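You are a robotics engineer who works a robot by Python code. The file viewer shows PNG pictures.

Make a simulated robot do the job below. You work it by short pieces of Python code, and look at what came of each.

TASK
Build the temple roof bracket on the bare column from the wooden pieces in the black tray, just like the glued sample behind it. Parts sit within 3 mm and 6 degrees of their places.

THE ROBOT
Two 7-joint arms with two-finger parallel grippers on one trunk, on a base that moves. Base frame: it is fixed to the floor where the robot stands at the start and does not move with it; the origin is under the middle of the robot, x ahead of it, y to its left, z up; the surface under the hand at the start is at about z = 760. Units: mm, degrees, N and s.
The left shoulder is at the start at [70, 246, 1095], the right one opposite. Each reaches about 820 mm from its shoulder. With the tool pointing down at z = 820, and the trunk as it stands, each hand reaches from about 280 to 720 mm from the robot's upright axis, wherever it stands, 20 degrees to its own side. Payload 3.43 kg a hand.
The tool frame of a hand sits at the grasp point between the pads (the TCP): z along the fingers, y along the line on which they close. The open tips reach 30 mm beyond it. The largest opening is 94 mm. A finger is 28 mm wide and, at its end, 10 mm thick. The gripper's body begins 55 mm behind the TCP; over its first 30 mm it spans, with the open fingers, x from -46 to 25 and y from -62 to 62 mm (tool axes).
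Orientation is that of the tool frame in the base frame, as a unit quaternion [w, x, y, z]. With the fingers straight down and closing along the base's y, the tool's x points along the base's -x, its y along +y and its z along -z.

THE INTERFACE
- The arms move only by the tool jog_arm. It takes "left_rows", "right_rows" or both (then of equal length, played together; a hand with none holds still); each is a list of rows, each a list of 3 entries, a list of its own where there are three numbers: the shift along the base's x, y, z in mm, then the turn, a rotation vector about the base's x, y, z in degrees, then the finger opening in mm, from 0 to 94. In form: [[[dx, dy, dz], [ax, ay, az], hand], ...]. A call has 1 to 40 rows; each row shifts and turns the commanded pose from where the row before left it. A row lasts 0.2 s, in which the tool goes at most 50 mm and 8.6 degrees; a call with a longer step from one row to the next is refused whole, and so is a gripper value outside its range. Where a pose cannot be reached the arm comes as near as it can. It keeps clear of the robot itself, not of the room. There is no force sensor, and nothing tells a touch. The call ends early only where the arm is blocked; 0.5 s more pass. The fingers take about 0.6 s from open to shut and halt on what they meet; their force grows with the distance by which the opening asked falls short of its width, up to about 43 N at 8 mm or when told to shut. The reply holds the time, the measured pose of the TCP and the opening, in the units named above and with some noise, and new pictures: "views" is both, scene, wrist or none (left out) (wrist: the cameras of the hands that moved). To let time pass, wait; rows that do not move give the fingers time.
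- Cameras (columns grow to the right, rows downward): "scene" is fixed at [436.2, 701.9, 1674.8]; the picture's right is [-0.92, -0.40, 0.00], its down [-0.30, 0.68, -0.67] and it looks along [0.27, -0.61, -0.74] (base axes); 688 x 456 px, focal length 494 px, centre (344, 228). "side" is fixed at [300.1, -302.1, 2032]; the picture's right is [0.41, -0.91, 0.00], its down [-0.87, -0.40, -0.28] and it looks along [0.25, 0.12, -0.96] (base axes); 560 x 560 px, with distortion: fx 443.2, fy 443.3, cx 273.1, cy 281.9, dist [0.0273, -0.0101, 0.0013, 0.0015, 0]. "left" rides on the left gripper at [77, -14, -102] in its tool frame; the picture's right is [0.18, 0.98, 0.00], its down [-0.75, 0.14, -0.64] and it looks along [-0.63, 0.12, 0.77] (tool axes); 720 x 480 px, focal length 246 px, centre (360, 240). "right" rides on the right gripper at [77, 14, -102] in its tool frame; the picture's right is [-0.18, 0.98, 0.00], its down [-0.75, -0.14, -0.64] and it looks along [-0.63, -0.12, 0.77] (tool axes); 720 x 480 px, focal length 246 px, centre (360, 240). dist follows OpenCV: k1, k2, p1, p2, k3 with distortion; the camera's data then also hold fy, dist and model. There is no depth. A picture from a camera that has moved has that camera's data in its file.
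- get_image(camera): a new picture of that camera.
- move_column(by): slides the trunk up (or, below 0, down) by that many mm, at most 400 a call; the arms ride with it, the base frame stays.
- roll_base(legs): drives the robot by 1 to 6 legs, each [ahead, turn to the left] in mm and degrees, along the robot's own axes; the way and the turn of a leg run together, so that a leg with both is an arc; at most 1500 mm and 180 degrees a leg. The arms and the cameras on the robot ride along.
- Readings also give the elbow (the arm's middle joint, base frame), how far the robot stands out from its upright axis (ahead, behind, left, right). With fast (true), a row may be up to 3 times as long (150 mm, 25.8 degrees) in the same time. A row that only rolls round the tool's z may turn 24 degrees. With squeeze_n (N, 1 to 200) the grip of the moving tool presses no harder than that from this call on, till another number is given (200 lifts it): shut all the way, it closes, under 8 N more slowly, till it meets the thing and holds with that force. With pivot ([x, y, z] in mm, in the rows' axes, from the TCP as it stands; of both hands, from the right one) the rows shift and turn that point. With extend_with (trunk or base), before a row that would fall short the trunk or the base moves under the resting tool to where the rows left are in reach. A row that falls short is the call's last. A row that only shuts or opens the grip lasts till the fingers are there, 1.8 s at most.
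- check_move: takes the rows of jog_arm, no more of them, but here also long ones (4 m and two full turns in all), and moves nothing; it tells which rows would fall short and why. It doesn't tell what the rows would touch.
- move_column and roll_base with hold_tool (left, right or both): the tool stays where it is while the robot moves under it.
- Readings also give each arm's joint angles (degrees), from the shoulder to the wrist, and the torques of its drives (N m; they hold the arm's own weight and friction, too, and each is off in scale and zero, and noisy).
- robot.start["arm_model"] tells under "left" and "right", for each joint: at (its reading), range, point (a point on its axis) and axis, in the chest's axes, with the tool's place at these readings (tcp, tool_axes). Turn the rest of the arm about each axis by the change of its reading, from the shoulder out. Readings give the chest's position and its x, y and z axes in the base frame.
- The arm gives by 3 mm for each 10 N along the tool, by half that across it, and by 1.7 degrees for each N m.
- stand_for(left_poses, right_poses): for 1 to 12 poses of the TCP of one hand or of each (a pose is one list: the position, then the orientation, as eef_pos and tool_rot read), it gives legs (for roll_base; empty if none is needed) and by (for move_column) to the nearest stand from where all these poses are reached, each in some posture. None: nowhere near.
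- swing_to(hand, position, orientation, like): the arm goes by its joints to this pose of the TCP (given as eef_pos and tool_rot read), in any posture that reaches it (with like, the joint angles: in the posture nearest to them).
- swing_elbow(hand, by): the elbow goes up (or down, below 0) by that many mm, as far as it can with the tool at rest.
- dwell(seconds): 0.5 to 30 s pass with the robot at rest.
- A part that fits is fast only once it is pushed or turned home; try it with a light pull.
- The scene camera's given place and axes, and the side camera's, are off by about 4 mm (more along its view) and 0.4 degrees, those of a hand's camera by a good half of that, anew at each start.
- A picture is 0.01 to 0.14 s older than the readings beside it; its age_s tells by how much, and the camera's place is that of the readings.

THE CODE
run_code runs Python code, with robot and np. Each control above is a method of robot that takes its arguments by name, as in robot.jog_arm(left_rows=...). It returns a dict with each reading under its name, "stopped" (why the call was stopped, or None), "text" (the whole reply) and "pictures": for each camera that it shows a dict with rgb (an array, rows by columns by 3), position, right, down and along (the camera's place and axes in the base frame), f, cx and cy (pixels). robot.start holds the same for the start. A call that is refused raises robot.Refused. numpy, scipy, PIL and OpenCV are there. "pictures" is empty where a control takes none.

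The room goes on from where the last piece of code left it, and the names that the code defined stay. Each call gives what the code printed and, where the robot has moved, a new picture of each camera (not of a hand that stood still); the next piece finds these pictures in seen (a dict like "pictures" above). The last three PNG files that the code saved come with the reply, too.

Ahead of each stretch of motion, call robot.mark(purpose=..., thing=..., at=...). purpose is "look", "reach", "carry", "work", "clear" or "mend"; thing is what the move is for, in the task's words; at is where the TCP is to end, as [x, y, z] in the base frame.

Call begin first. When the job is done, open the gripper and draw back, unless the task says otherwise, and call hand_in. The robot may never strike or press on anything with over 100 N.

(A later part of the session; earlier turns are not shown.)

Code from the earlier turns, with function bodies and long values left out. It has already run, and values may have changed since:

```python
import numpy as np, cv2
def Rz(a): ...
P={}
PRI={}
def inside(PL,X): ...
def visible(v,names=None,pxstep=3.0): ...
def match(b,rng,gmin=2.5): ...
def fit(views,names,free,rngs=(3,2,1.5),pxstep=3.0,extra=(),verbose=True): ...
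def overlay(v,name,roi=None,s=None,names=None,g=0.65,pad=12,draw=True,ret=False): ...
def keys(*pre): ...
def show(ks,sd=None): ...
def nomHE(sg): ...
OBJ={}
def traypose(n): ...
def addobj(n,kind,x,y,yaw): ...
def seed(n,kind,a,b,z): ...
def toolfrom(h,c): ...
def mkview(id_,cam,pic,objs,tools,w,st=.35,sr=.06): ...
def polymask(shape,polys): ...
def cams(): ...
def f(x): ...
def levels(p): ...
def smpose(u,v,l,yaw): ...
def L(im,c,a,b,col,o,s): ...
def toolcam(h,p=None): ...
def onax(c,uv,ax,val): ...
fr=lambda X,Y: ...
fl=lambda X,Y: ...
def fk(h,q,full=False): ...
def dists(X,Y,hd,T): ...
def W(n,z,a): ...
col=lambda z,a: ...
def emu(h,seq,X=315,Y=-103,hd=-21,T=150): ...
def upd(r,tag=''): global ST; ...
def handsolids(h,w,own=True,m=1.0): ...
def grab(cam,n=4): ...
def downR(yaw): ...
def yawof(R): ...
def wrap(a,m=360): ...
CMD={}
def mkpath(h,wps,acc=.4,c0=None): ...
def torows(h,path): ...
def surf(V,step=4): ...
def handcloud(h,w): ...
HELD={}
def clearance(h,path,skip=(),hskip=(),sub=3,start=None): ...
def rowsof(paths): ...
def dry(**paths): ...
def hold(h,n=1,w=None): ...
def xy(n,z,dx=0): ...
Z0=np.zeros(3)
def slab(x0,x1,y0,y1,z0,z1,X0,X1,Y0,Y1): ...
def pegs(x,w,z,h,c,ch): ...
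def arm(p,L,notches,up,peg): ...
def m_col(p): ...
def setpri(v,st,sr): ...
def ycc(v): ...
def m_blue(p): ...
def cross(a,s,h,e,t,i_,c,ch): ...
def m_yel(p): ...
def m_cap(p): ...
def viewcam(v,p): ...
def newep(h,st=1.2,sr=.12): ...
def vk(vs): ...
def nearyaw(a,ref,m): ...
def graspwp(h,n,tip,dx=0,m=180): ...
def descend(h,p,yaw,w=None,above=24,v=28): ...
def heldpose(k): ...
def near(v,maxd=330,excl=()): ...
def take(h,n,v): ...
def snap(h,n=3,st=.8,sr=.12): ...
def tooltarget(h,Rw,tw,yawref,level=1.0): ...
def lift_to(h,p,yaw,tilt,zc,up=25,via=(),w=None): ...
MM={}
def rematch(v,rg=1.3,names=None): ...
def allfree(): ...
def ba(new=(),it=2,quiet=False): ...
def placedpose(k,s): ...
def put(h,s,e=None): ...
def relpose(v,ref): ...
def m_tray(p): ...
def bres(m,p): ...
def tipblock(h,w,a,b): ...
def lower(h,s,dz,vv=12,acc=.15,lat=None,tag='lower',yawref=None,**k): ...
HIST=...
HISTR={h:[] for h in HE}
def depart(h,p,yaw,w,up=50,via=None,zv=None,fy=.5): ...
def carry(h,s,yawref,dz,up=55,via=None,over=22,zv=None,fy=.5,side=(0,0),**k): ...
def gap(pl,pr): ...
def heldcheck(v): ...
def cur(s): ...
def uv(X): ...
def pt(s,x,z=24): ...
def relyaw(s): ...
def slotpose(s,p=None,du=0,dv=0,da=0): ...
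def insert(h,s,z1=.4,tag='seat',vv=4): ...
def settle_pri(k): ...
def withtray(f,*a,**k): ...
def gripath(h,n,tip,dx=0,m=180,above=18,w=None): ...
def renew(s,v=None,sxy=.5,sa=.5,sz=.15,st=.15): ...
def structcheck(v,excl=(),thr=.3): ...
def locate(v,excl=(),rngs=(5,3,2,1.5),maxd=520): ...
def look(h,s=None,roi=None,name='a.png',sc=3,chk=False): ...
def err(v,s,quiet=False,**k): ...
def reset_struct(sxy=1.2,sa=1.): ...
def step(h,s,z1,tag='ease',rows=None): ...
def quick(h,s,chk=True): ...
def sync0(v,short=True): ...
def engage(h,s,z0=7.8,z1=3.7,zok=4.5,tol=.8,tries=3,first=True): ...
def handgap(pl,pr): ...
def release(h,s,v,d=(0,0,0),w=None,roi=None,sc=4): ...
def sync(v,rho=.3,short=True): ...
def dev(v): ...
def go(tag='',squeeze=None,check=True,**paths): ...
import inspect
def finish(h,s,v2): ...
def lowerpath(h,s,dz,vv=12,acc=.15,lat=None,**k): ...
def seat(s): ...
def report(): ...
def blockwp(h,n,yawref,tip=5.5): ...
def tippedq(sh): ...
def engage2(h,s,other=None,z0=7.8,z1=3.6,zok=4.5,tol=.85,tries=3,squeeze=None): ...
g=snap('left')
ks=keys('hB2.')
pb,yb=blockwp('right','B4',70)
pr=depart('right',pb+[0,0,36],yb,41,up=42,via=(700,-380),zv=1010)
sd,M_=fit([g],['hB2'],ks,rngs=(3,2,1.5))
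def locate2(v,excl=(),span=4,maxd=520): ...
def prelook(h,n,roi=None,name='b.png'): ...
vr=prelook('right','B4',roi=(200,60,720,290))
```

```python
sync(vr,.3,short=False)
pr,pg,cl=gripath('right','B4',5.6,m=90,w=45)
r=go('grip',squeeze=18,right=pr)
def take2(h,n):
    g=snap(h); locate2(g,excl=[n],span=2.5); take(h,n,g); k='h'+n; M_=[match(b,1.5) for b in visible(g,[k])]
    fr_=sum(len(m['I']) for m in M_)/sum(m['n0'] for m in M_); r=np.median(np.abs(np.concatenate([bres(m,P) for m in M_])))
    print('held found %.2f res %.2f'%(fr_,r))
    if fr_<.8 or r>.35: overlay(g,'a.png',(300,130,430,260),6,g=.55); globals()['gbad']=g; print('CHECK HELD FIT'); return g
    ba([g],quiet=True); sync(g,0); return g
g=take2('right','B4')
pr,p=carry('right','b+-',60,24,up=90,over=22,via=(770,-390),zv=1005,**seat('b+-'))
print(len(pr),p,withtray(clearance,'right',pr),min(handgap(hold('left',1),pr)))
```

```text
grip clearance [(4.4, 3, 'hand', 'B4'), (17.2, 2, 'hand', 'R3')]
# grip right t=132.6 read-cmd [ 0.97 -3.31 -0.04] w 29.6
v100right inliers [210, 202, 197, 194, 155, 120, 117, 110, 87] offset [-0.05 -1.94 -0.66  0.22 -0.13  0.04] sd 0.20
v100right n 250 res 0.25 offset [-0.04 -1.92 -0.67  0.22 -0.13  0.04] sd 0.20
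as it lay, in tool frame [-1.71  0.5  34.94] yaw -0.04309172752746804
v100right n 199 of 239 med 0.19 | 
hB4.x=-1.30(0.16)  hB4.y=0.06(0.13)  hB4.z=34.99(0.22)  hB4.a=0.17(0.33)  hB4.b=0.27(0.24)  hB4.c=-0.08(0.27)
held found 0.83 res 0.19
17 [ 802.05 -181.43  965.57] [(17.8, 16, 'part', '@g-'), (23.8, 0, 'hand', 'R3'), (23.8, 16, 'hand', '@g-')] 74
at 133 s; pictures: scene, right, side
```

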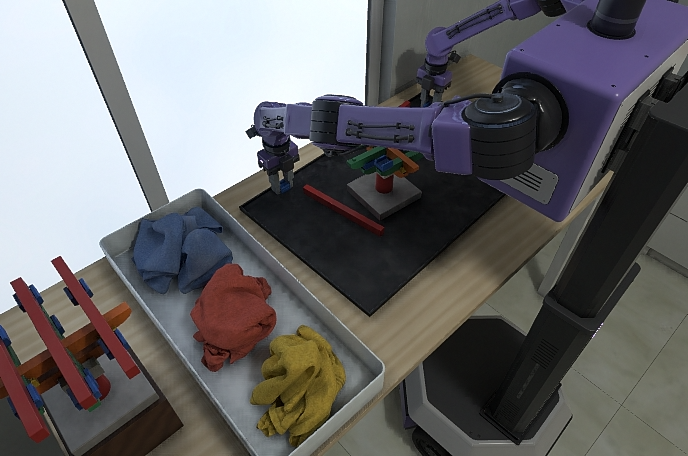

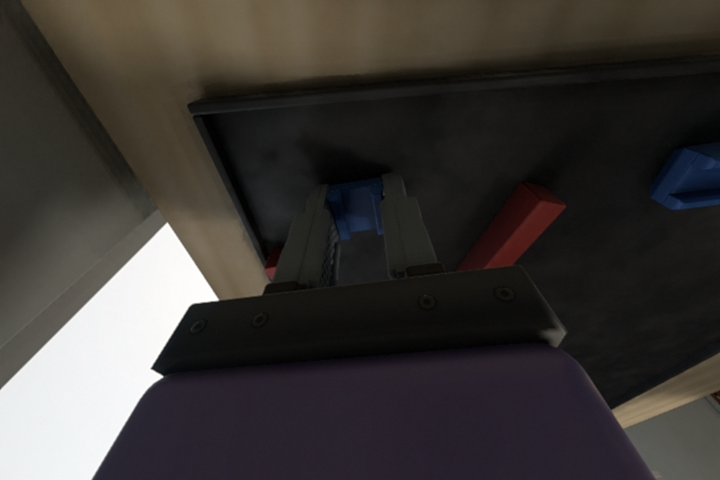

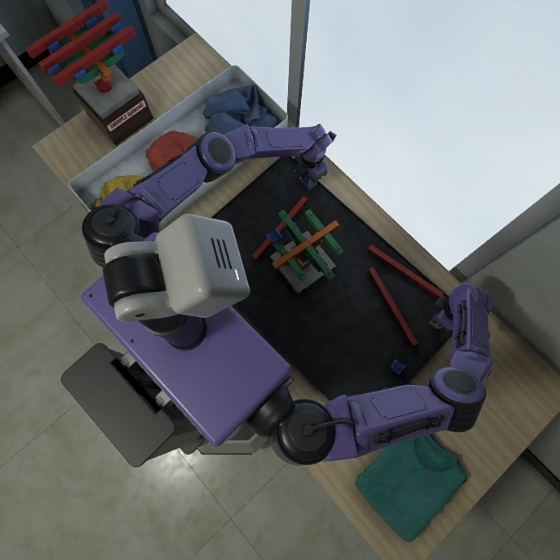

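```python
def look(h,s=None,roi=None,name='a.png',sc=3,chk=False):
    v=snap(h); locate2(v,span=3)
    if HELD.get(h): v['hc']=heldcheck(v)
    if chk:
        v['shift']=structcheck(v)
        for q in v['shift']: renew(q,v)
    sd=ba([v],quiet=True)
    if s:
        k=seat(s); print('seat',{a:round(float(b),2) for a,b in k.items()}); v['err']=err(v,s,quiet=True); v['serr']=err(v,s,**k)
    if roi: overlay(v,name,roi,sc,g=.55)
    return v
robot.mark(purpose='carry',thing='blue block',at=np.round(p).tolist())
r=go('carry',right=pr)
v=look('right','b+-',(280,110,480,260),sc=4,chk=True); sync(v,0,short=False)
```

```text
# carry right t=136.5 read-cmd [ 1.85 -1.07 -0.27] w 29.5 q [105, -8, 60, 70, -41, -78, 9]
v101right inliers [1456, 1446, 1206, 871, 788, 687, 469, 394, 319] offset [ 1.83 -0.96 -1.05  0.35  0.02  0.01] sd 0.06
held change [-0.51 -0.1   0.33  0.01 -0.4   0.01] sd [0.32 0.13 0.39 0.35 0.82 0.27]
structure: checked 11 shifted none
seat {'du': -0.35, 'dv': -0.45, 'da': -0.26}
>>> part - seat b+- [ 0.33 -1.73 22.87] rot [ 0.22 -0.27  0.08]
at 136 s; pictures: scene, right, side, a.png
```

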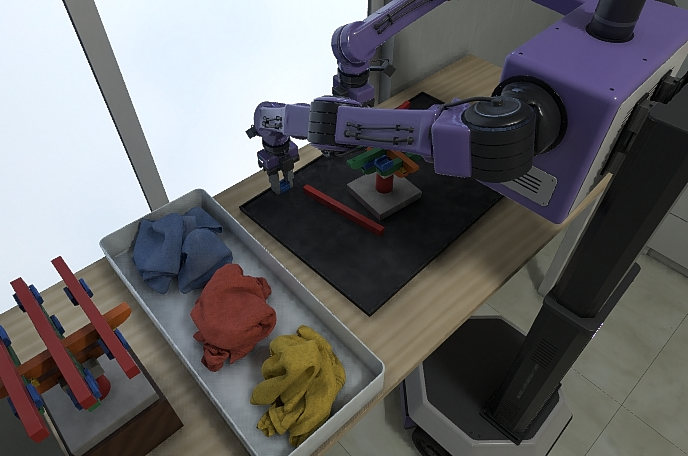

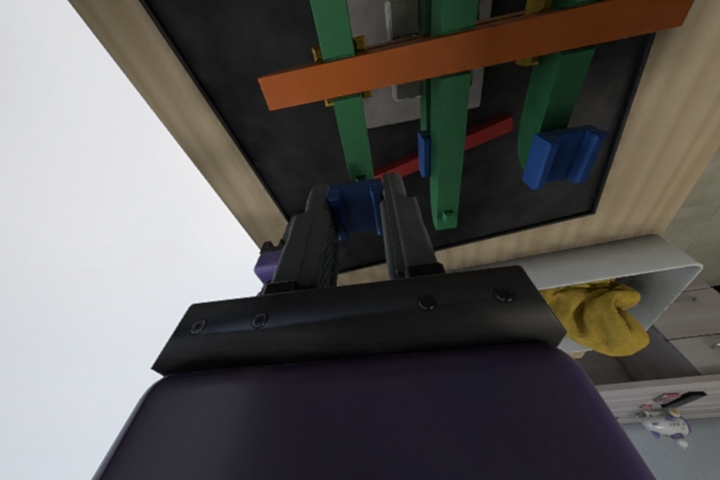

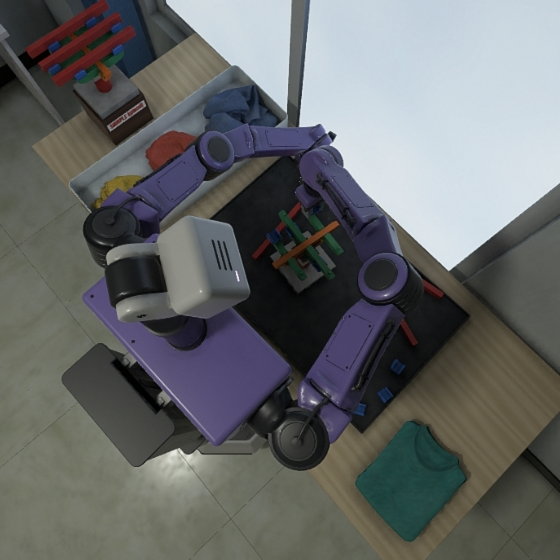

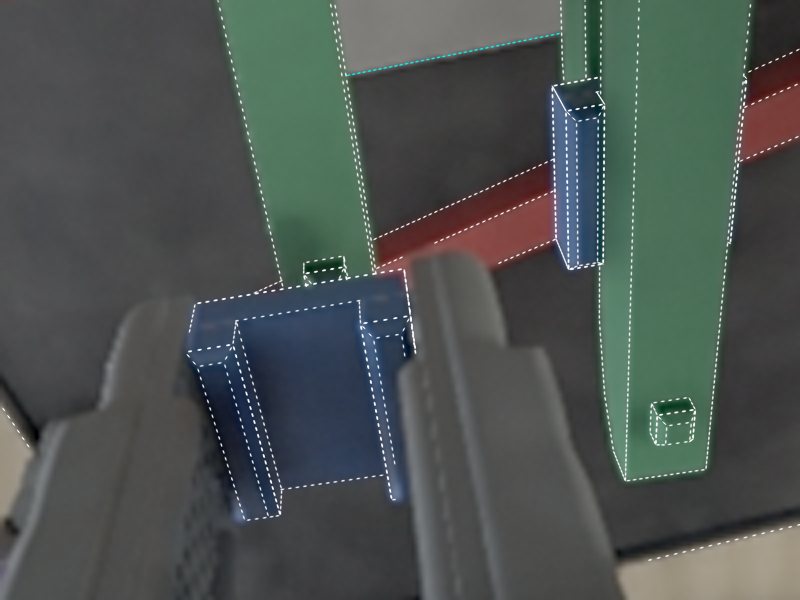

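```python
v,ok=engage2('right','b+-'); print(ok)
if ok: v=release('right','b+-',v)
```

```text
# lower right t=137.5 read-cmd [ 0.24 -1.53  0.14] w 29.5
v102right n 1749 res 0.19 offset [ 0.31  0.09 -0.44  0.04  0.08  0.11] sd 0.05
dev [ 0.31  0.09 -0.44]
>>> part - seat b+- [ 0.23 -0.17  7.36] rot [0.09 0.01 0.11]
step [-0.2  -0.09 -3.97]
# ease right t=138.4 read-cmd [ 0.84 -0.03  0.34] w 29.5
v103right n 1710 res 0.21 offset [ 0.66  0.12  0.26 -0.08 -0.06  0.08] sd 0.05
dev [0.73 0.12 0.12]
structure: checked 11 shifted none
>>> part - seat b+- [ 0.41 -0.57  3.86] rot [-0.09  0.04  0.08]
True
# open right t=139.0 read-cmd [ 0.94 -0.93  0.84] w 38.5
v104right n 1662 res 0.24 offset [-0.31 -0.33 -0.01 -0.05 -0.1   0.06] sd 0.05
v104right n 441 of 535 med 0.21 | 
FREE FIT [-0.5  -1.14  0.12 -0.35  1.76 -0.59]
structure: checked 11 shifted {'g1': array([-0.33,  0.27,  0.  , -0.07, -0.01, -0.22]), 'b1+': array([-0.02, -0.04,  0.06, -0.17,  0.01, -0.46]), 'ol': array([-0.31,  0.11,  0.  ,  0.32,  0.17, -0.02])}
PLACED b+- [ 0.09 -1.   -0.01 -0.04  0.02 -0.45]
at 139 s; pictures: scene, right, side
```

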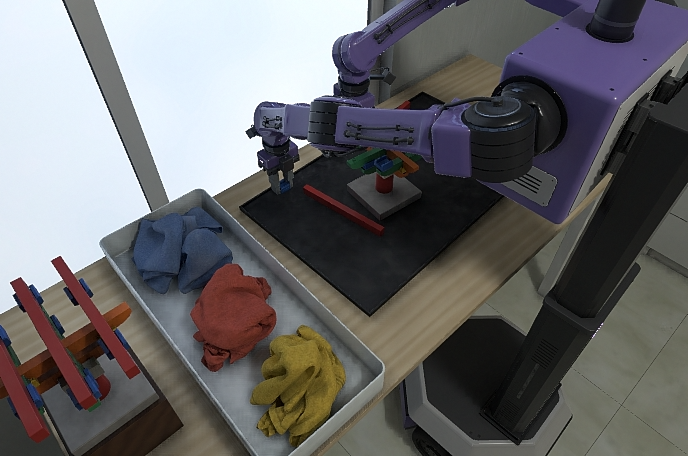

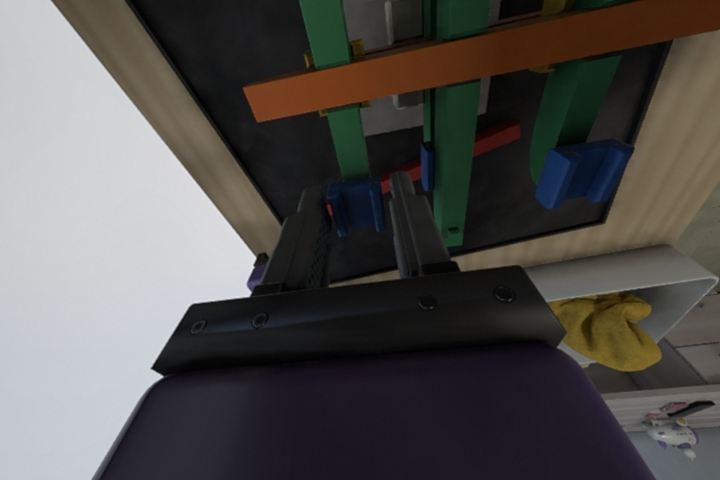

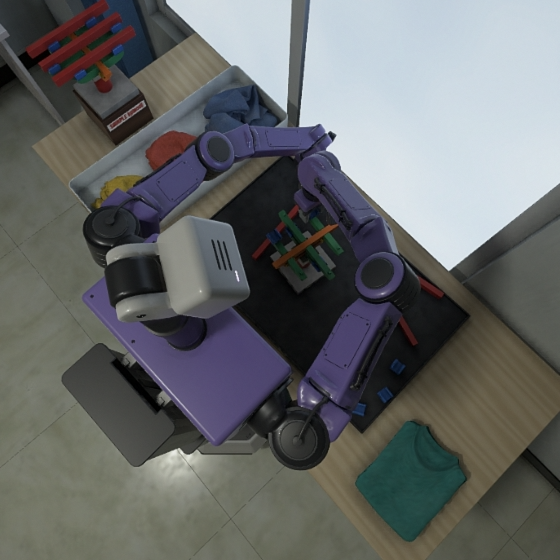

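```python
pb,yb=blockwp('right','B6',-10)
pr=depart('right',pb+[0,0,36],yb,43,up=42,via=(705,-370),zv=1012)
print(len(pr),pb,yb,withtray(clearance,'right',pr))
pl0,p=carry('left','b+0',150,24,up=150,over=20,**seat('b+0'))
print(len(pl0),p,withtray(clearance,'left',pl0)); print([ (np.round(a['p']).astype(int).tolist()) for a in pl0])
for d in (2,4):
    pl=hold('left',d)+pl0; print(d,len(pl),handgap(pl,pr))
print(robot.check_move(**rowsof(dict(left=pl,right=pr)))['text'])
```

```text
16 [ 547.13 -560.5   800.2 ] -16.063987390657147 [(2.7, 0, 'hand', '@b+-'), (12.6, 0, 'hand', '@g-'), (19.4, 15, 'hand', 'B6'), (21.0, 0, 'hand', '@gl')]
13 [ 772.81 -116.49  966.22] [(6.0, 0, 'hand', 'TRAY'), (7.6, 0, 'part', 'TRAY'), (17.5, 12, 'part', '@gl'), (19.6, 12, 'part', '@b+-'), (22.6, 12, 'hand', '@b+-'), (22.7, 12, 'hand', '@b++'), (23.9, 12, 'hand', '@gl')]
[[974, -112, 807], [974, -112, 828], [974, -112, 856], [974, -112, 885], [974, -112, 914], [970, -112, 944], [941, -113, 970], [903, -114, 991], [863, -114, 1006], [820, -115, 1010], [786, -116, 1010], [773, -116, 997], [773, -116, 990]]
2 15 [74, 74, 99, 129, 162, 196, 236, 272, 290, 302, 311, 322, 343, 365, 378, 379]
4 17 [74, 74, 101, 135, 172, 207, 240, 275, 313, 347, 363, 372, 383, 390, 387, 380, 379]
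every row is in reach
at 139 s; pictures: scene, side
```

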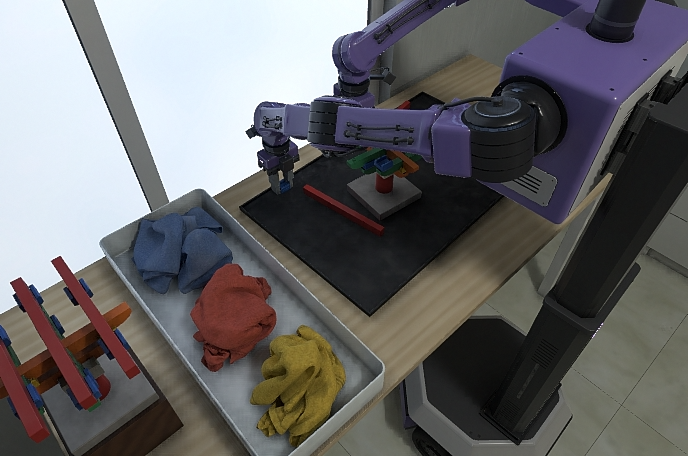

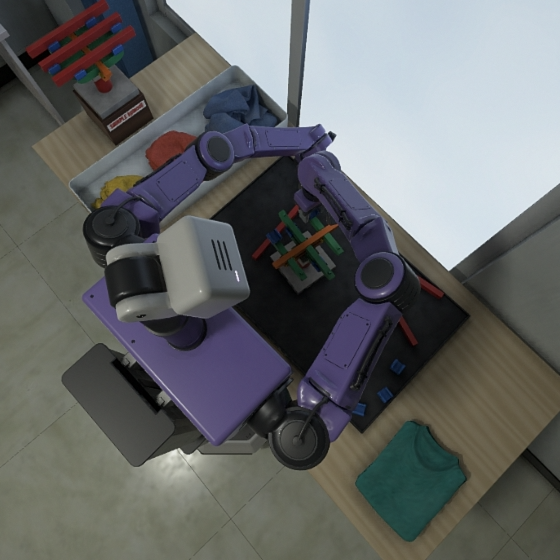

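```python
pl=hold('left',2)+pl0
robot.mark(purpose='carry',thing='blue block',at=np.round(p).tolist())
r=go('carry',left=pl,right=pr)
vr=prelook('right','B6'); sync(vr,.2,short=False)
v=look('left','b+0',(230,30,530,260),sc=3,chk=True); sync(v,0,short=False)
```

```text
# carry left t=142.7 read-cmd [1.29 0.39 1.48] w 29.4 q [113, 42, 54, 115, 76, 77, 36]
# carry right t=142.7 read-cmd [-0.73 -2.3  -0.8 ] w 42.3 q [119, 51, 11, 113, -83, -38, 55]
v105right inliers [414, 355, 280, 279, 274, 230, 214, 206, 205] offset [-0.75 -1.53 -2.02  0.44  0.08  0.36] sd 0.18
B6 moved by [ 0.59 -0.37  0.63] resid 0.22 found 0.82
dev [-0.87 -1.22 -1.89]
v106left inliers [1583, 1558, 1318, 1302, 962, 883, 866, 859, 733] offset [ 1.53  1.55  0.39 -0.07 -0.08 -0.07] sd 0.06
held change [-0.09 -0.31  0.03 -0.04 -0.34 -0.14] sd [0.23 0.17 0.28 0.41 0.32 0.31]
structure: checked 12 shifted {'g1': array([-0.55, -0.25,  0.  ,  0.04, -0.06,  0.27])}
seat {'du': -0.01, 'dv': -1.0, 'da': -0.31}
>>> part - seat b+0 [ 2.22 -0.63 24.4 ] rot [ 0.    0.07 -0.13]
at 143 s; pictures: scene, right, left, side, a.png
```

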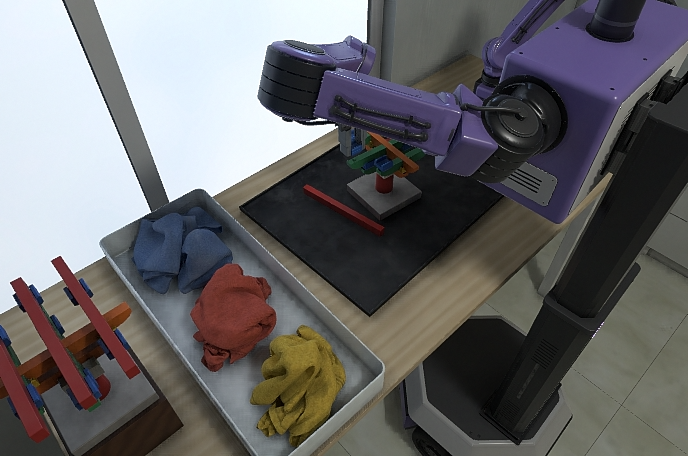

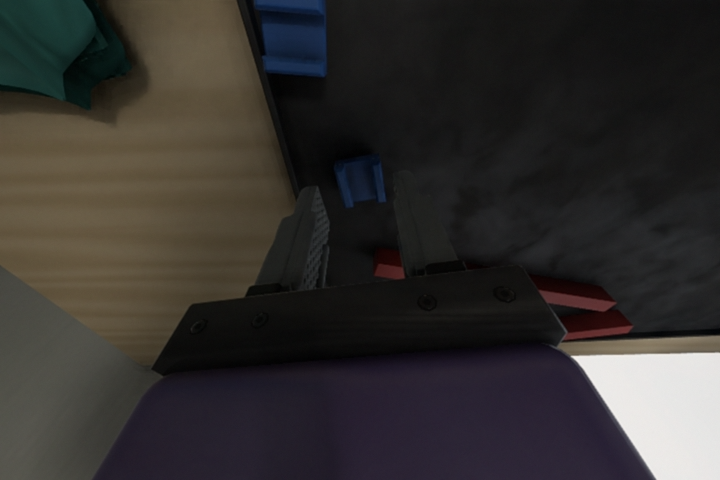

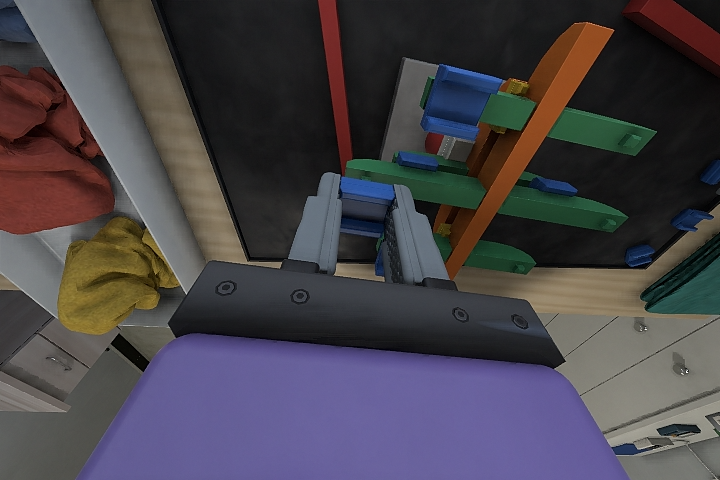

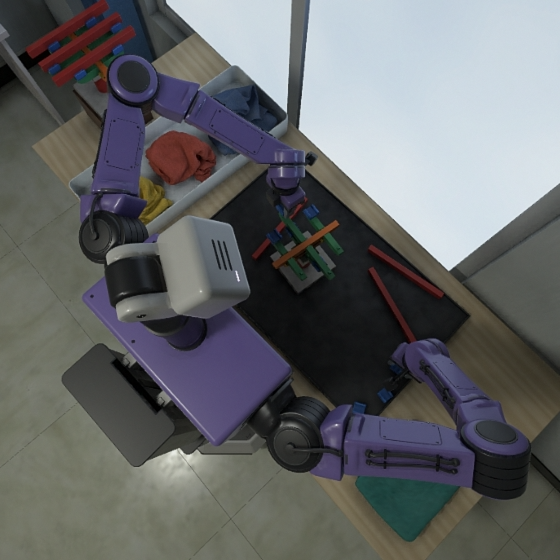

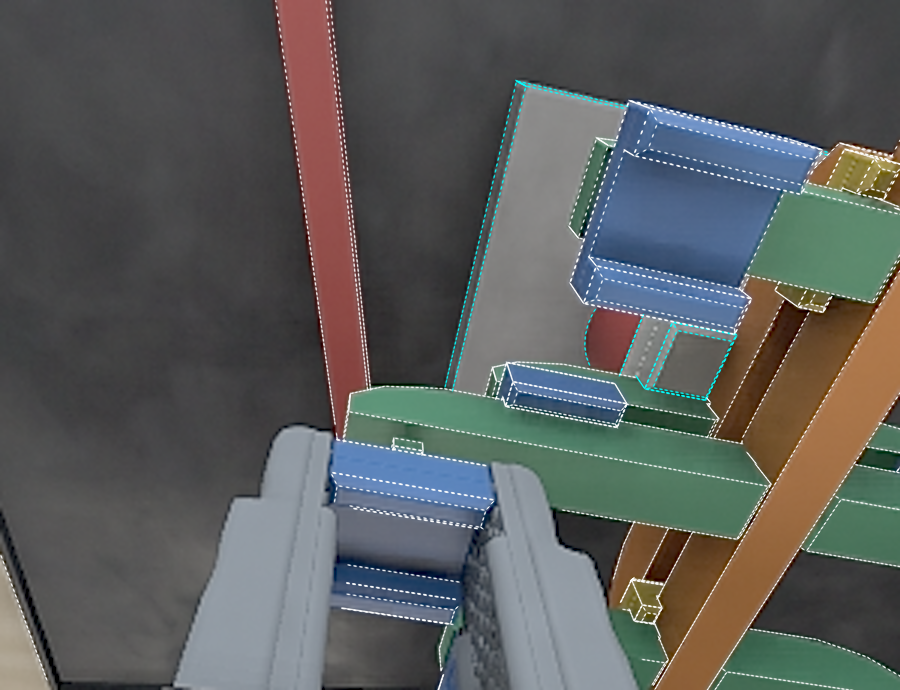

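```python
def engage2(h,s,other=None,z0=7.8,z1=3.6,zok=4.5,tol=.85,tries=3,squeeze=None):
    pa={h:lowerpath(h,s,z0,**seat(s))}
    if other: pa[other[0]]=other[2]+[other[2][-1]]
    go('lower',squeeze=squeeze,**pa)
    if other: take2(other[0],other[1])
    v=quick(h,s,chk=False); sync(v,.4)
    if np.abs(v['serr'][0][:2]).max()>1.5:
        step(h,s,z0-.8,rows=1); v=quick(h,s,chk=False); sync(v,.4)
    for i in range(tries):
        step(h,s,z1,rows=3 if i==0 else 1); v=quick(h,s); e=v['serr'][0]
        if tippedq(v['shift']): print('STRUCTURE MOVED'); return v,False
        if e[2]<zok and np.abs(e[:2]).max()<tol: return v,True
        sync(v,.4)
    return v,False
pr,pg,cl=gripath('right','B6',5.9,m=90,w=43)
assert min([c[0] for c in cl if c[3] not in('B6',)]+[99])>4
v,ok=engage2('left','b+0',other=('right','B6',pr),squeeze=20); print(ok)
if ok: v=release('left','b+0',v)
```

```text
grip clearance [(3.8, 3, 'hand', 'B6'), (13.0, 3, 'hand', 'TRAY')]
# lower left t=145.1 read-cmd [-0.44 -0.01  1.38] w 29.4
# lower right t=145.1 read-cmd [-0.37  0.83 -0.32] w 29.9
v107right inliers [341, 276, 227, 207, 198, 173, 167, 160, 146] offset [-0.3   0.32 -0.79  0.33  0.24 -0.13] sd 0.17
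v107right n 376 res 0.16 offset [-0.3   0.32 -0.79  0.33  0.24 -0.13] sd 0.17
as it lay, in tool frame [-0.58 -0.38 35.11] yaw 0.12841129669143214
v107right n 179 of 223 med 0.30 | 
hB6.x=-0.66(0.16)  hB6.y=0.17(0.15)  hB6.z=35.25(0.22)  hB6.a=-0.10(0.37)  hB6.b=-0.27(0.24)  hB6.c=-0.16(0.34)
held found 0.80 res 0.32
v108left n 1810 res 0.17 offset [-0.74 -0.13  0.12 -0.06  0.03 -0.12] sd 0.05
dev [-0.74 -0.13  0.12]
>>> part - seat b+0 [-0.52  0.58  7.9 ] rot [ 0.    0.07 -0.13]
step [ 0.27  0.02 -4.27]
# ease left t=146.1 read-cmd [ 0.76 -0.91  1.96] w 29.4
v109left n 1789 res 0.16 offset [-0.01 -1.04  0.11 -0.05  0.03 -0.12] sd 0.05
dev [-0.33 -1.11  0.13]
structure: checked 12 shifted {'cap': array([-0.12, -0.38, -0.01,  0.05,  0.03, -0.07]), 'y+': array([ 0.03, -0.33, -0.01,  0.01,  0.02,  0.04])}
>>> part - seat b+0 [-0.94 -0.51  3.71] rot [ 0.    0.06 -0.12]
step [-0.15  0.4  -0.1 ]
# ease left t=146.5 read-cmd [ 0.56 -0.81  1.76] w 29.4
v110left n 1804 res 0.16 offset [-0.19 -0.87 -0.15 -0.05  0.04 -0.12] sd 0.05
dev [-0.29 -1.3  -0.14]
structure: checked 12 shifted {'y+': array([-0.06, -0.51, -0.02,  0.03,  0.01, -0.1 ])}
>>> part - seat b+0 [-0.88 -0.27  3.45] rot [ 0.01  0.06 -0.12]
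step [0.02 0.15 0.03]
# ease left t=147.0 read-cmd [ 0.56 -0.81  1.76] w 29.4
v111left n 1810 res 0.17 offset [-0.18 -0.88 -0.13 -0.05  0.04 -0.12] sd 0.05
dev [-0.29 -1.36 -0.21]
structure: checked 12 shifted none
>>> part - seat b+0 [-0.89 -0.28  3.47] rot [ 0.01  0.07 -0.12]
False
at 147 s; pictures: scene, right, left, side
```

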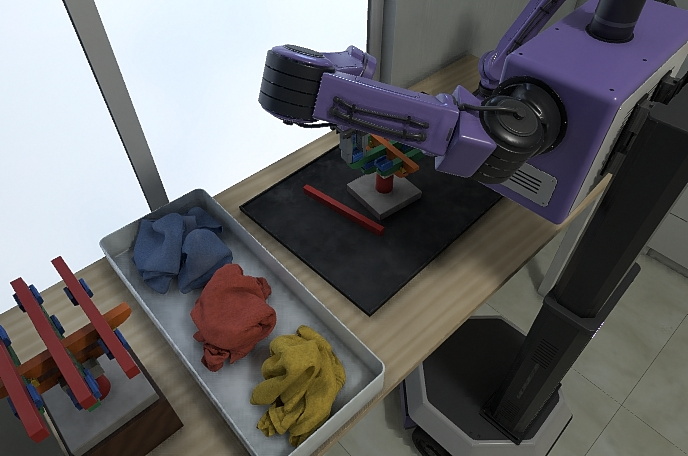

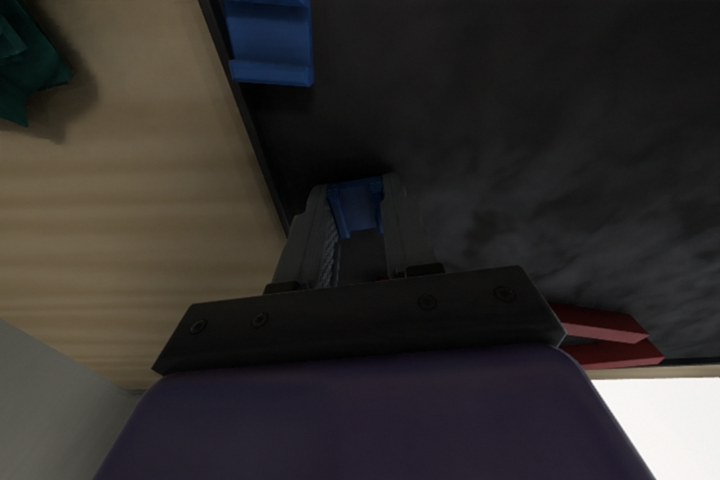

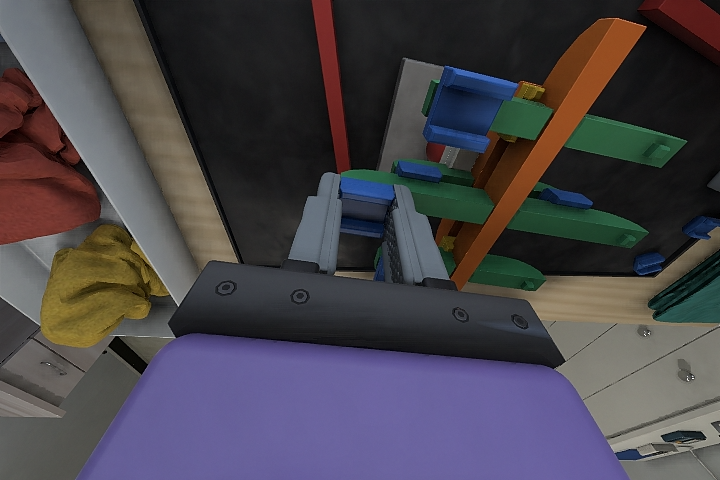

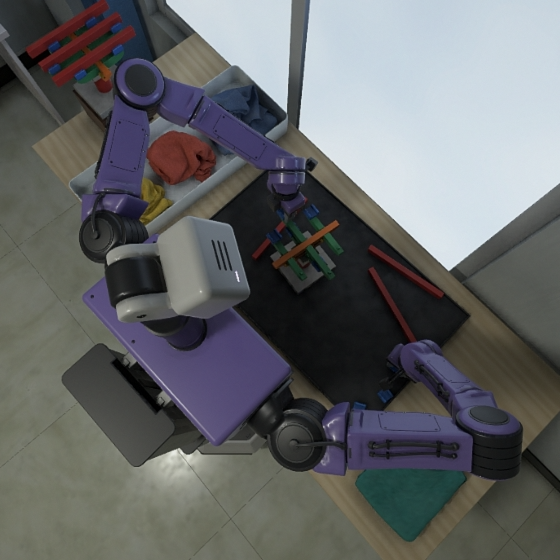

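```python
try: v=release('left','b+0',v,roi=(280,130,480,260),sc=4)
except RuntimeError as e: print(e)
```

```text
# open left t=147.8 read-cmd [ 0.7  -0.62  1.74] w 40.8
v112left n 1803 res 0.17 offset [-0.06 -0.68 -0.21 -0.02  0.05  0.03] sd 0.05
v112left n 450 of 485 med 0.24 | 
FREE FIT [-0.05 -0.4  -0.67  0.47  0.04  0.16]
structure: checked 11 shifted none
PLACED b+0 [ 0.05 -0.86 -0.07  0.02 -0.01  0.14]
at 148 s; pictures: scene, left, side, a.png
```

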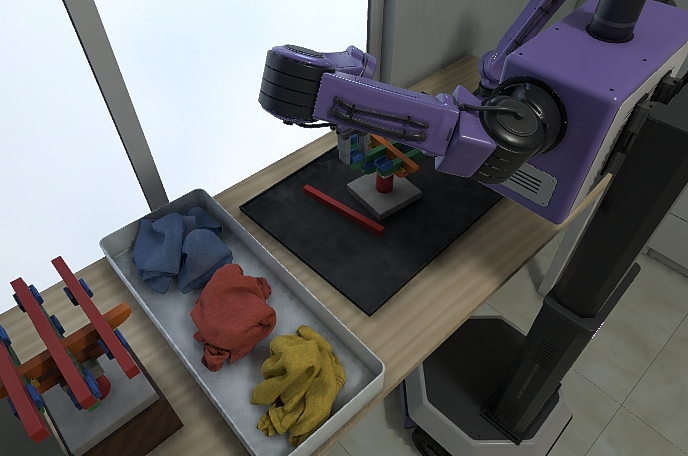

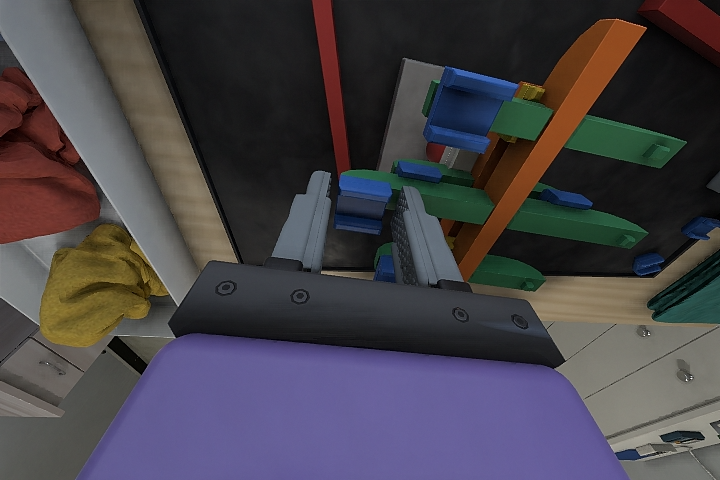

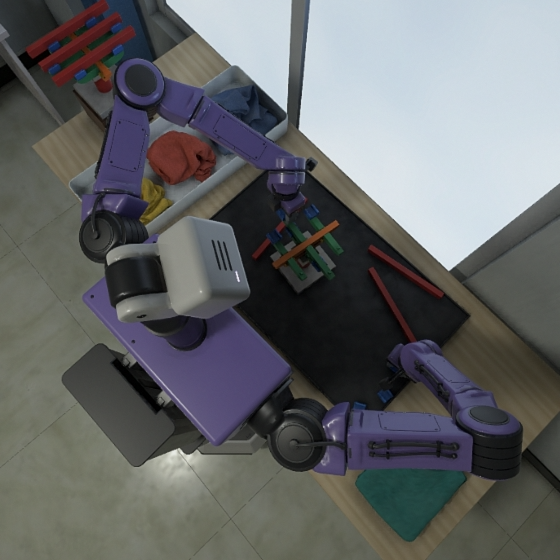

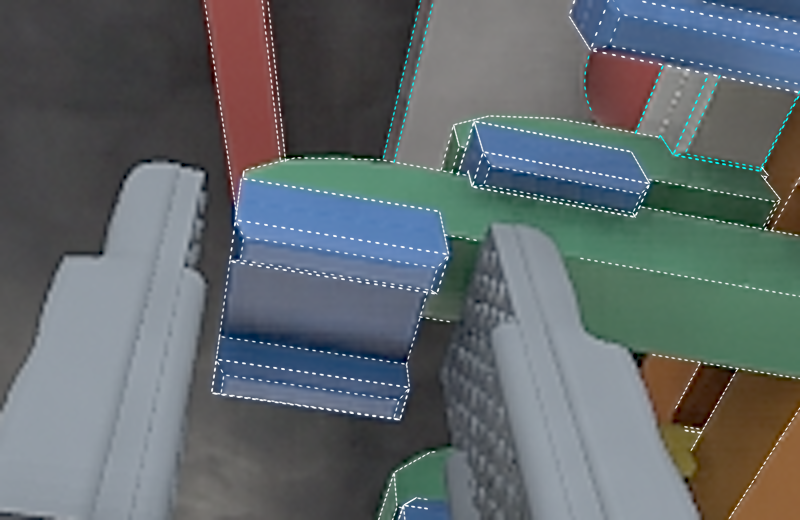

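```python
c0=dict(CMD['left'])
for yaw0 in (165.3,):
  for off in (40,50,60,70,80,90):
    pR=np.array([P['R1.x'],P['R1.y'],P['trayz']+34])-Rz(yaw0)@[off,0,0]
    pa=[dict(p=pR+[0,0,z],yaw=yaw0,R=downR(yaw0),w=29) for z in (200,150,120,90,60,30,0)]
    print(off,np.round(pR),withtray(clearance,'left',pa,(),(),3,pa[0]) if False else clearance('left',pa,start=pa[0]))
X=handcloud('left',29); 
for z0,z1 in ((0,30),(-30,0),(-55,-30),(-85,-55),(-120,-85),(-160,-120),(-220,-160),(-300,-220)):
    m=(X[:,2]>z0)&(X[:,2]<=z1)
    if m.any(): print(z0,z1,np.round(X[m].min(0)[:2]),np.round(X[m].max(0)[:2]))
```

```text
40 [ 833. -107.  799.] [(-3.2, 4, 'hand', '@b+0'), (-0.6, 6, 'hand', '@gl'), (1.9, 6, 'hand', '@b+-'), (7.9, 6, 'hand', 'R1'), (8.7, 6, 'hand', '@g-'), (8.9, 5, 'hand', '@b1+'), (24.5, 6, 'hand', '@g1')]
50 [ 842. -109.  799.] [(-2.1, 6, 'hand', '@b+0'), (3.0, 6, 'hand', '@b+-'), (5.8, 6, 'hand', '@gl'), (7.9, 6, 'hand', 'R1'), (8.7, 6, 'hand', '@g-'), (15.5, 6, 'hand', '@b1+')]
60 [ 852. -112.  799.] [(0.7, 6, 'hand', '@b+0'), (5.1, 6, 'hand', '@b+-'), (7.8, 6, 'hand', '@gl'), (7.9, 6, 'hand', 'R1'), (8.9, 6, 'hand', '@g-'), (16.8, 6, 'hand', '@b1+')]
70 [ 862. -114.  799.] [(5.1, 6, 'hand', '@b+0'), (6.2, 6, 'hand', '@b+-'), (7.9, 6, 'hand', 'R1'), (11.6, 6, 'hand', '@g-'), (12.4, 6, 'hand', '@gl')]
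80 [ 871. -117.  799.] [(6.5, 6, 'hand', '@b+-'), (7.8, 6, 'hand', '@b+0'), (7.9, 6, 'hand', 'R1'), (14.3, 6, 'hand', '@g-'), (19.3, 6, 'hand', '@gl')]
90 [ 881. -119.  799.] [(7.9, 6, 'hand', 'R1'), (8.6, 6, 'hand', '@b+-'), (12.1, 6, 'hand', '@b+0'), (17.0, 6, 'hand', '@g-')]
0 30 [-14. -30.] [14. 30.]
-30 0 [-14. -30.] [14. 30.]
-55 -30 [-27. -34.] [27. 34.]
-85 -55 [-47. -48.] [27. 48.]
-120 -85 [-47. -48.] [104.  48.]
-160 -120 [-62. -62.] [104.  62.]
-220 -160 [-62. -62.] [62. 62.]
-300 -220 [-62. -62.] [62. 62.]
at 148 s; pictures: none, as the robot has not moved
```

```python
U=np.array([np.cos(np.radians(60.1)),np.sin(np.radians(60.1)),0]); V=np.array([-U[1],U[0],0])
yR=P['R1.yaw']+180; pR=np.array([P['R1.x'],P['R1.y'],P['trayz']+34.5])-Rz(yR)@[96,0,0]; c=CMD['left']
pl=mkpath('left',[dict(p=c['p']+[0,0,42],r=18,v=30,tilt=Z0),dict(p=[*(pR+22*U-12*V)[:2],1005],yaw=yR,w=29,r=45),dict(p=pR+8*U+[0,0,70],r=20),dict(p=pR+3*U+[0,0,36],v=14)],acc=.3)
print(len(pl),pR,withtray(clearance,'left',pl)); print([ (np.round(a['p']).astype(int).tolist()) for a in pl])
pr,p=carry('right','b-0',60,24,up=100,over=22,via=(610,-420),zv=990,**seat('b-0'))
print(len(pr),p,withtray(clearance,'right',pr),handgap(pl,pr))
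print(robot.check_move(**rowsof(dict(left=pl,right=pr)))['text'])
```

```text
11 [ 886.96 -120.93  799.25] [(2.8, 0, 'hand', '@b+0'), (11.2, 0, 'hand', '@gl'), (13.7, 10, 'hand', '@b+-'), (18.8, 10, 'hand', 'R1'), (19.2, 0, 'hand', '@b++')]
[[773, -116, 977], [773, -116, 996], [797, -115, 1011], [841, -112, 1008], [885, -109, 1003], [903, -110, 965], [898, -112, 921], [893, -113, 882], [890, -116, 857], [889, -117, 842], [888, -118, 835]]
16 [ 670.52 -289.4   965.81] [(17.8, 15, 'part', '@gl'), (19.7, 0, 'hand', 'TRAY'), (23.7, 15, 'hand', '@gl')] [381, 381, 392, 413, 417, 397, 364, 328, 296, 269, 242, 216, 193, 171, 163, 161]
every row is in reach
at 148 s; pictures: scene, side
```

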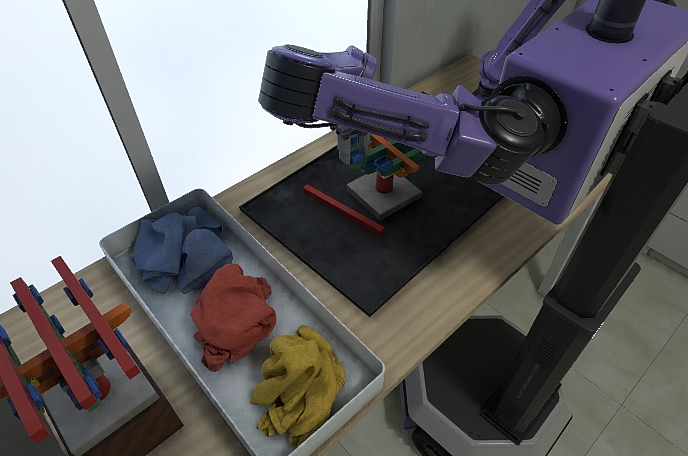

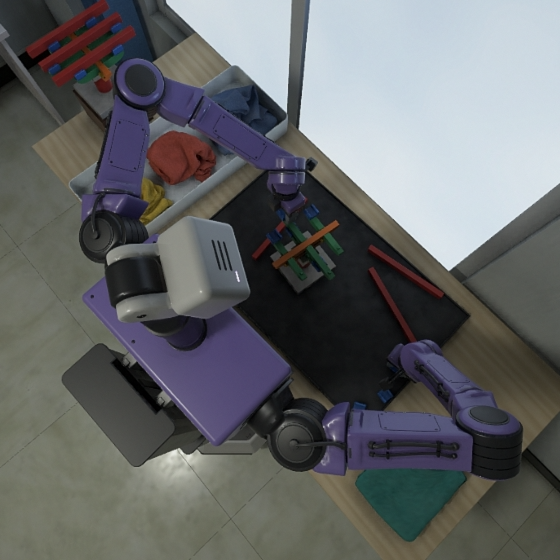

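```python
pl=mkpath('left',[dict(p=c['p']+[0,0,42],r=18,v=30,tilt=Z0),dict(p=[*(pR+24*U-12*V)[:2],1005],yaw=yR,w=29,r=45),dict(p=pR+12*U+[0,0,70],r=20),dict(p=pR+6*U+[0,0,38],v=14)],acc=.28)
print(withtray(clearance,'left',pl))
robot.mark(purpose='carry',thing='blue block',at=np.round(p).tolist())
r=go('carry',left=pl,right=pr)
vl=prelook('left','R1'); sync(vl,0,short=False)
v=look('right','b-0',(230,100,530,290),sc=3,chk=True); sync(v,0,short=False)
```

```text
[(3.0, 0, 'hand', '@b+0'), (11.1, 0, 'hand', '@gl'), (14.9, 10, 'hand', '@b+-'), (19.1, 0, 'hand', '@b++'), (20.8, 10, 'hand', 'R1')]
# carry left t=151.5 read-cmd [-0.35 -2.37  1.15] w 28.9 q [88, 29, 54, 77, 81, 64, 34]
# carry right t=151.5 read-cmd [ 0.38 -1.5  -0.81] w 29.8 q [120, 18, 50, 114, -54, -64, 16]
v113left inliers [285, 282, 271, 221, 218, 208, 192, 165, 152] offset [-0.62 -1.   -0.45  0.1  -0.03  0.23] sd 0.08
R1 moved by [-0.5  -0.09  0.1 ] resid 0.38 found 0.70
dev [-0.53 -0.99 -0.45]
v114right inliers [514, 512, 511, 511, 511, 510, 509, 399, 365] offset [-0.33 -0.19 -1.48 -0.08 -0.08 -0.06] sd 0.12
held change [-0.21 -0.35  0.35 -0.01 -0.    0.14] sd [0.28 0.15 0.36 0.4  0.55 0.25]
structure: checked 3 shifted {'gl': array([-0.01, -0.79, -0.01,  0.04,  0.03, -0.42])}
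seat {'du': -0.37, 'dv': 0.4, 'da': -0.56}
>>> part - seat b-0 [-0.25 -0.02 22.32] rot [0.   0.01 0.51]
at 151 s; pictures: scene, right, left, side, a.png
```

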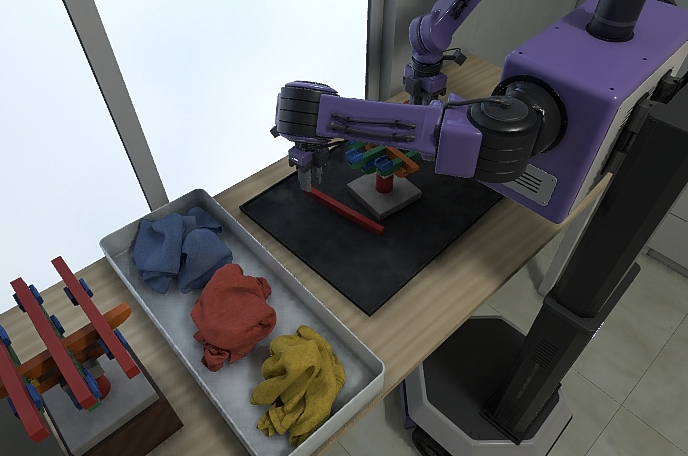

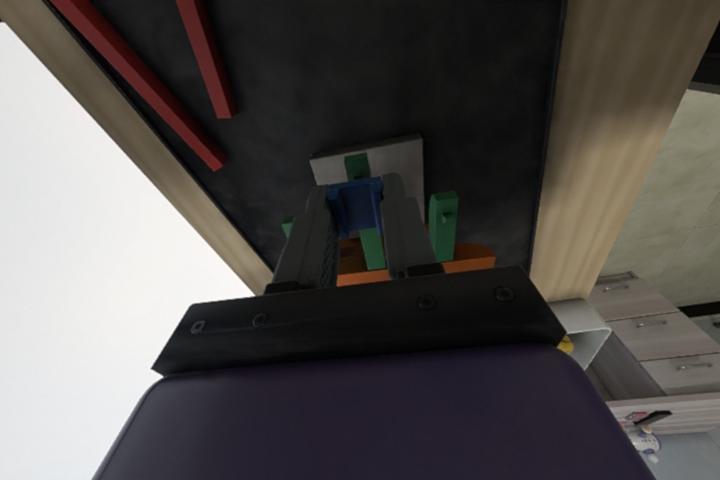

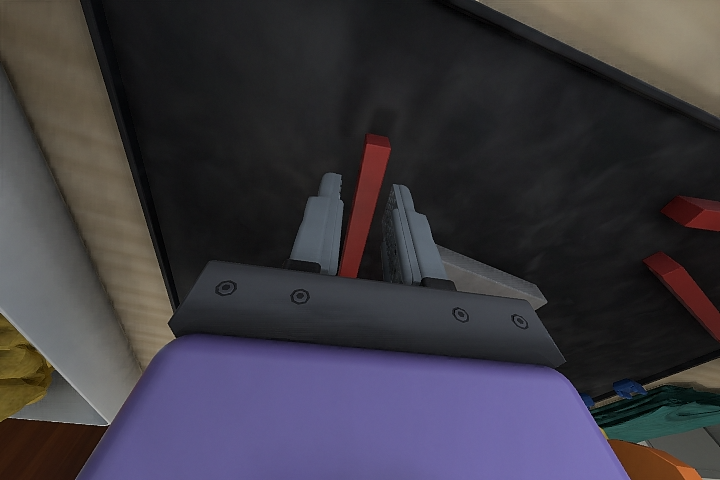

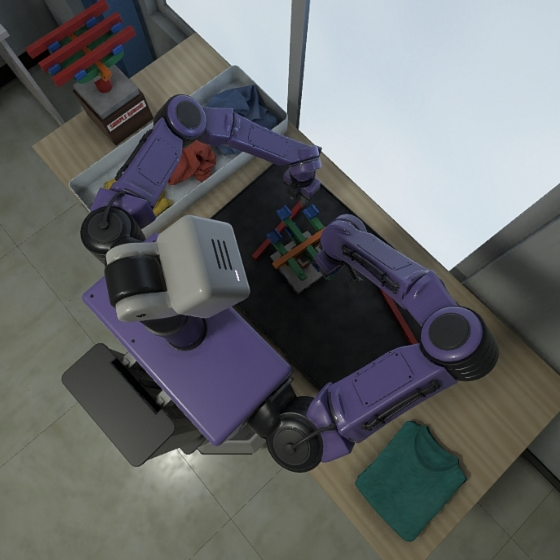

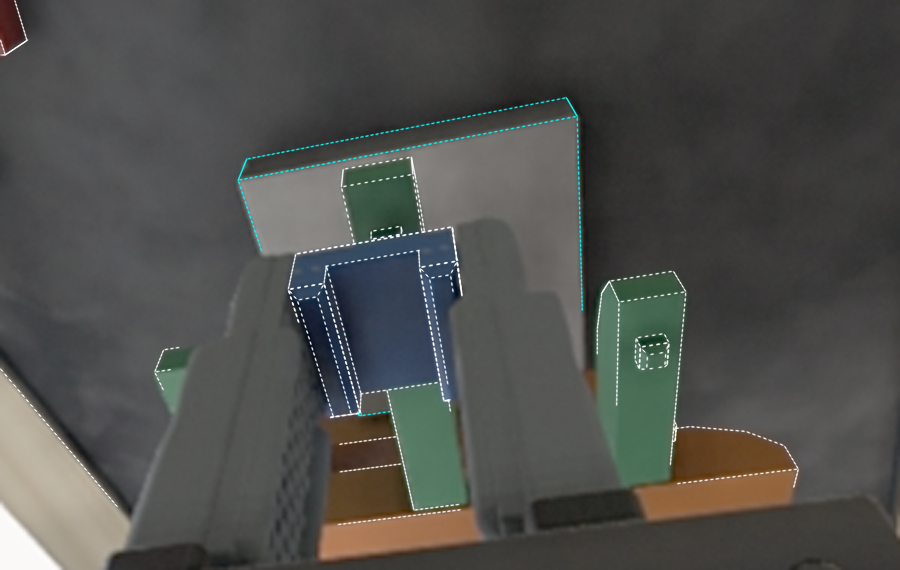

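```python
v,ok=engage2('right','b-0',tol=1.05,tries=2); print(ok)
if ok:
    try: v=release('right','b-0',v)
    except RuntimeError as e: print(e)
```

```text
# lower right t=152.6 read-cmd [ 0.04 -0.96  1.32] w 29.8
v115right n 548 res 0.19 offset [-0.62 -0.78  0.18 -0.04  0.02 -0.01] sd 0.11
dev [-0.62 -0.78  0.18]
>>> part - seat b-0 [-1.01  0.15  7.98] rot [ 0.    0.04 -0.01]
step [ 0.3   0.33 -4.24]
# ease right t=153.6 read-cmd [-0.36 -0.56  1.42] w 29.8
v116right n 553 res 0.17 offset [-0.34 -0.48  0.22  0.02  0.05 -0.05] sd 0.10
dev [-0.56 -0.78  0.31]
structure: checked 2 shifted none
>>> part - seat b-0 [-0.6   0.08  3.82] rot [ 0.05  0.01 -0.05]
True
# open right t=154.1 read-cmd [-0.16 -0.56  1.12] w 38.8
v117right n 573 res 0.18 offset [-0.22 -0.45 -0.09  0.01  0.04 -0.05] sd 0.10
v117right n 419 of 495 med 0.16 | 
FREE FIT [ 0.28  0.31 -1.09  0.16 -0.67 -0.64]
structure: checked 3 shifted none
PLACED b-0 [-0.39  0.29 -0.07  0.01  0.   -0.71]
at 154 s; pictures: scene, right, side
```

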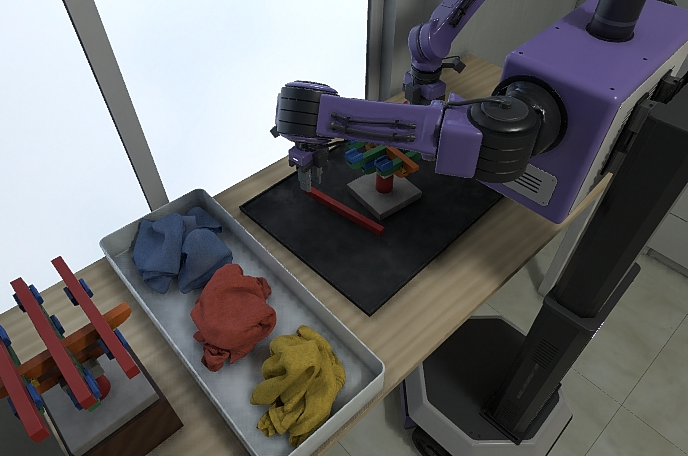

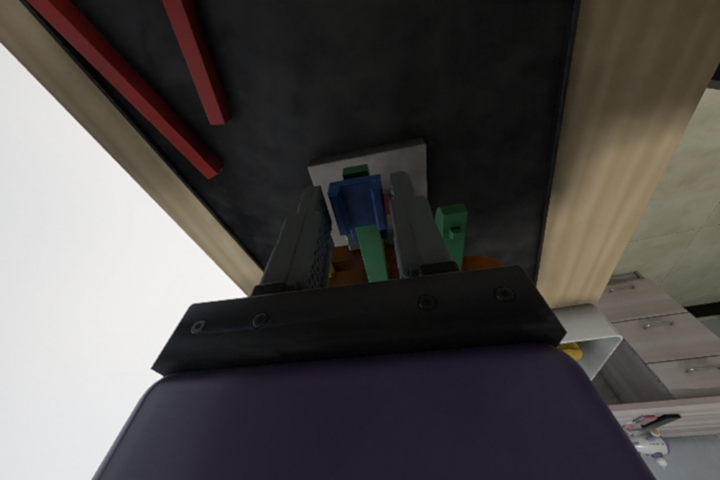

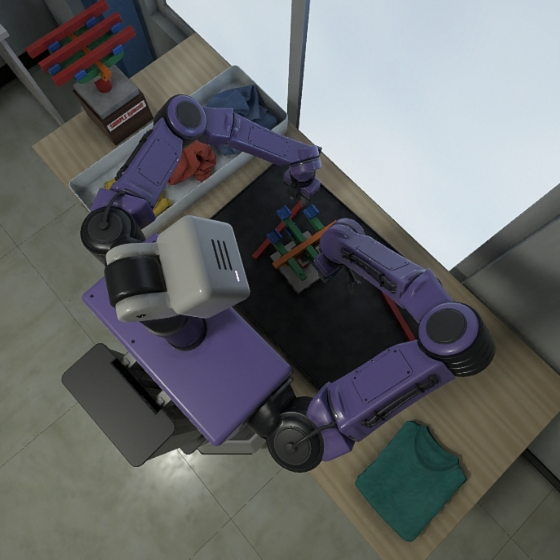

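```python
pb,yb=blockwp('right','B7',60)
pr=depart('right',pb+[0,0,36],yb,43,up=42,via=(590,-440),zv=1000)
print(len(pr),pb,yb,withtray(clearance,'right',pr))
ex=[dict(pr[-1],p=pb+[0,0,z]) for z in (18,0,40,80,110)]
print(robot.check_move(**rowsof(dict(right=pr+ex)))['text'])
```

```text
13 [ 462.78 -555.49  800.29] 59.679835035809674 [(2.9, 0, 'hand', '@b-0'), (12.7, 0, 'hand', '@gl'), (19.5, 12, 'hand', 'B7'), (20.5, 0, 'hand', '@g-'), (21.1, 12, 'hand', 'B8'), (22.0, 0, 'hand', '@g+')]
every row is in reach
at 154 s; pictures: scene, side
```

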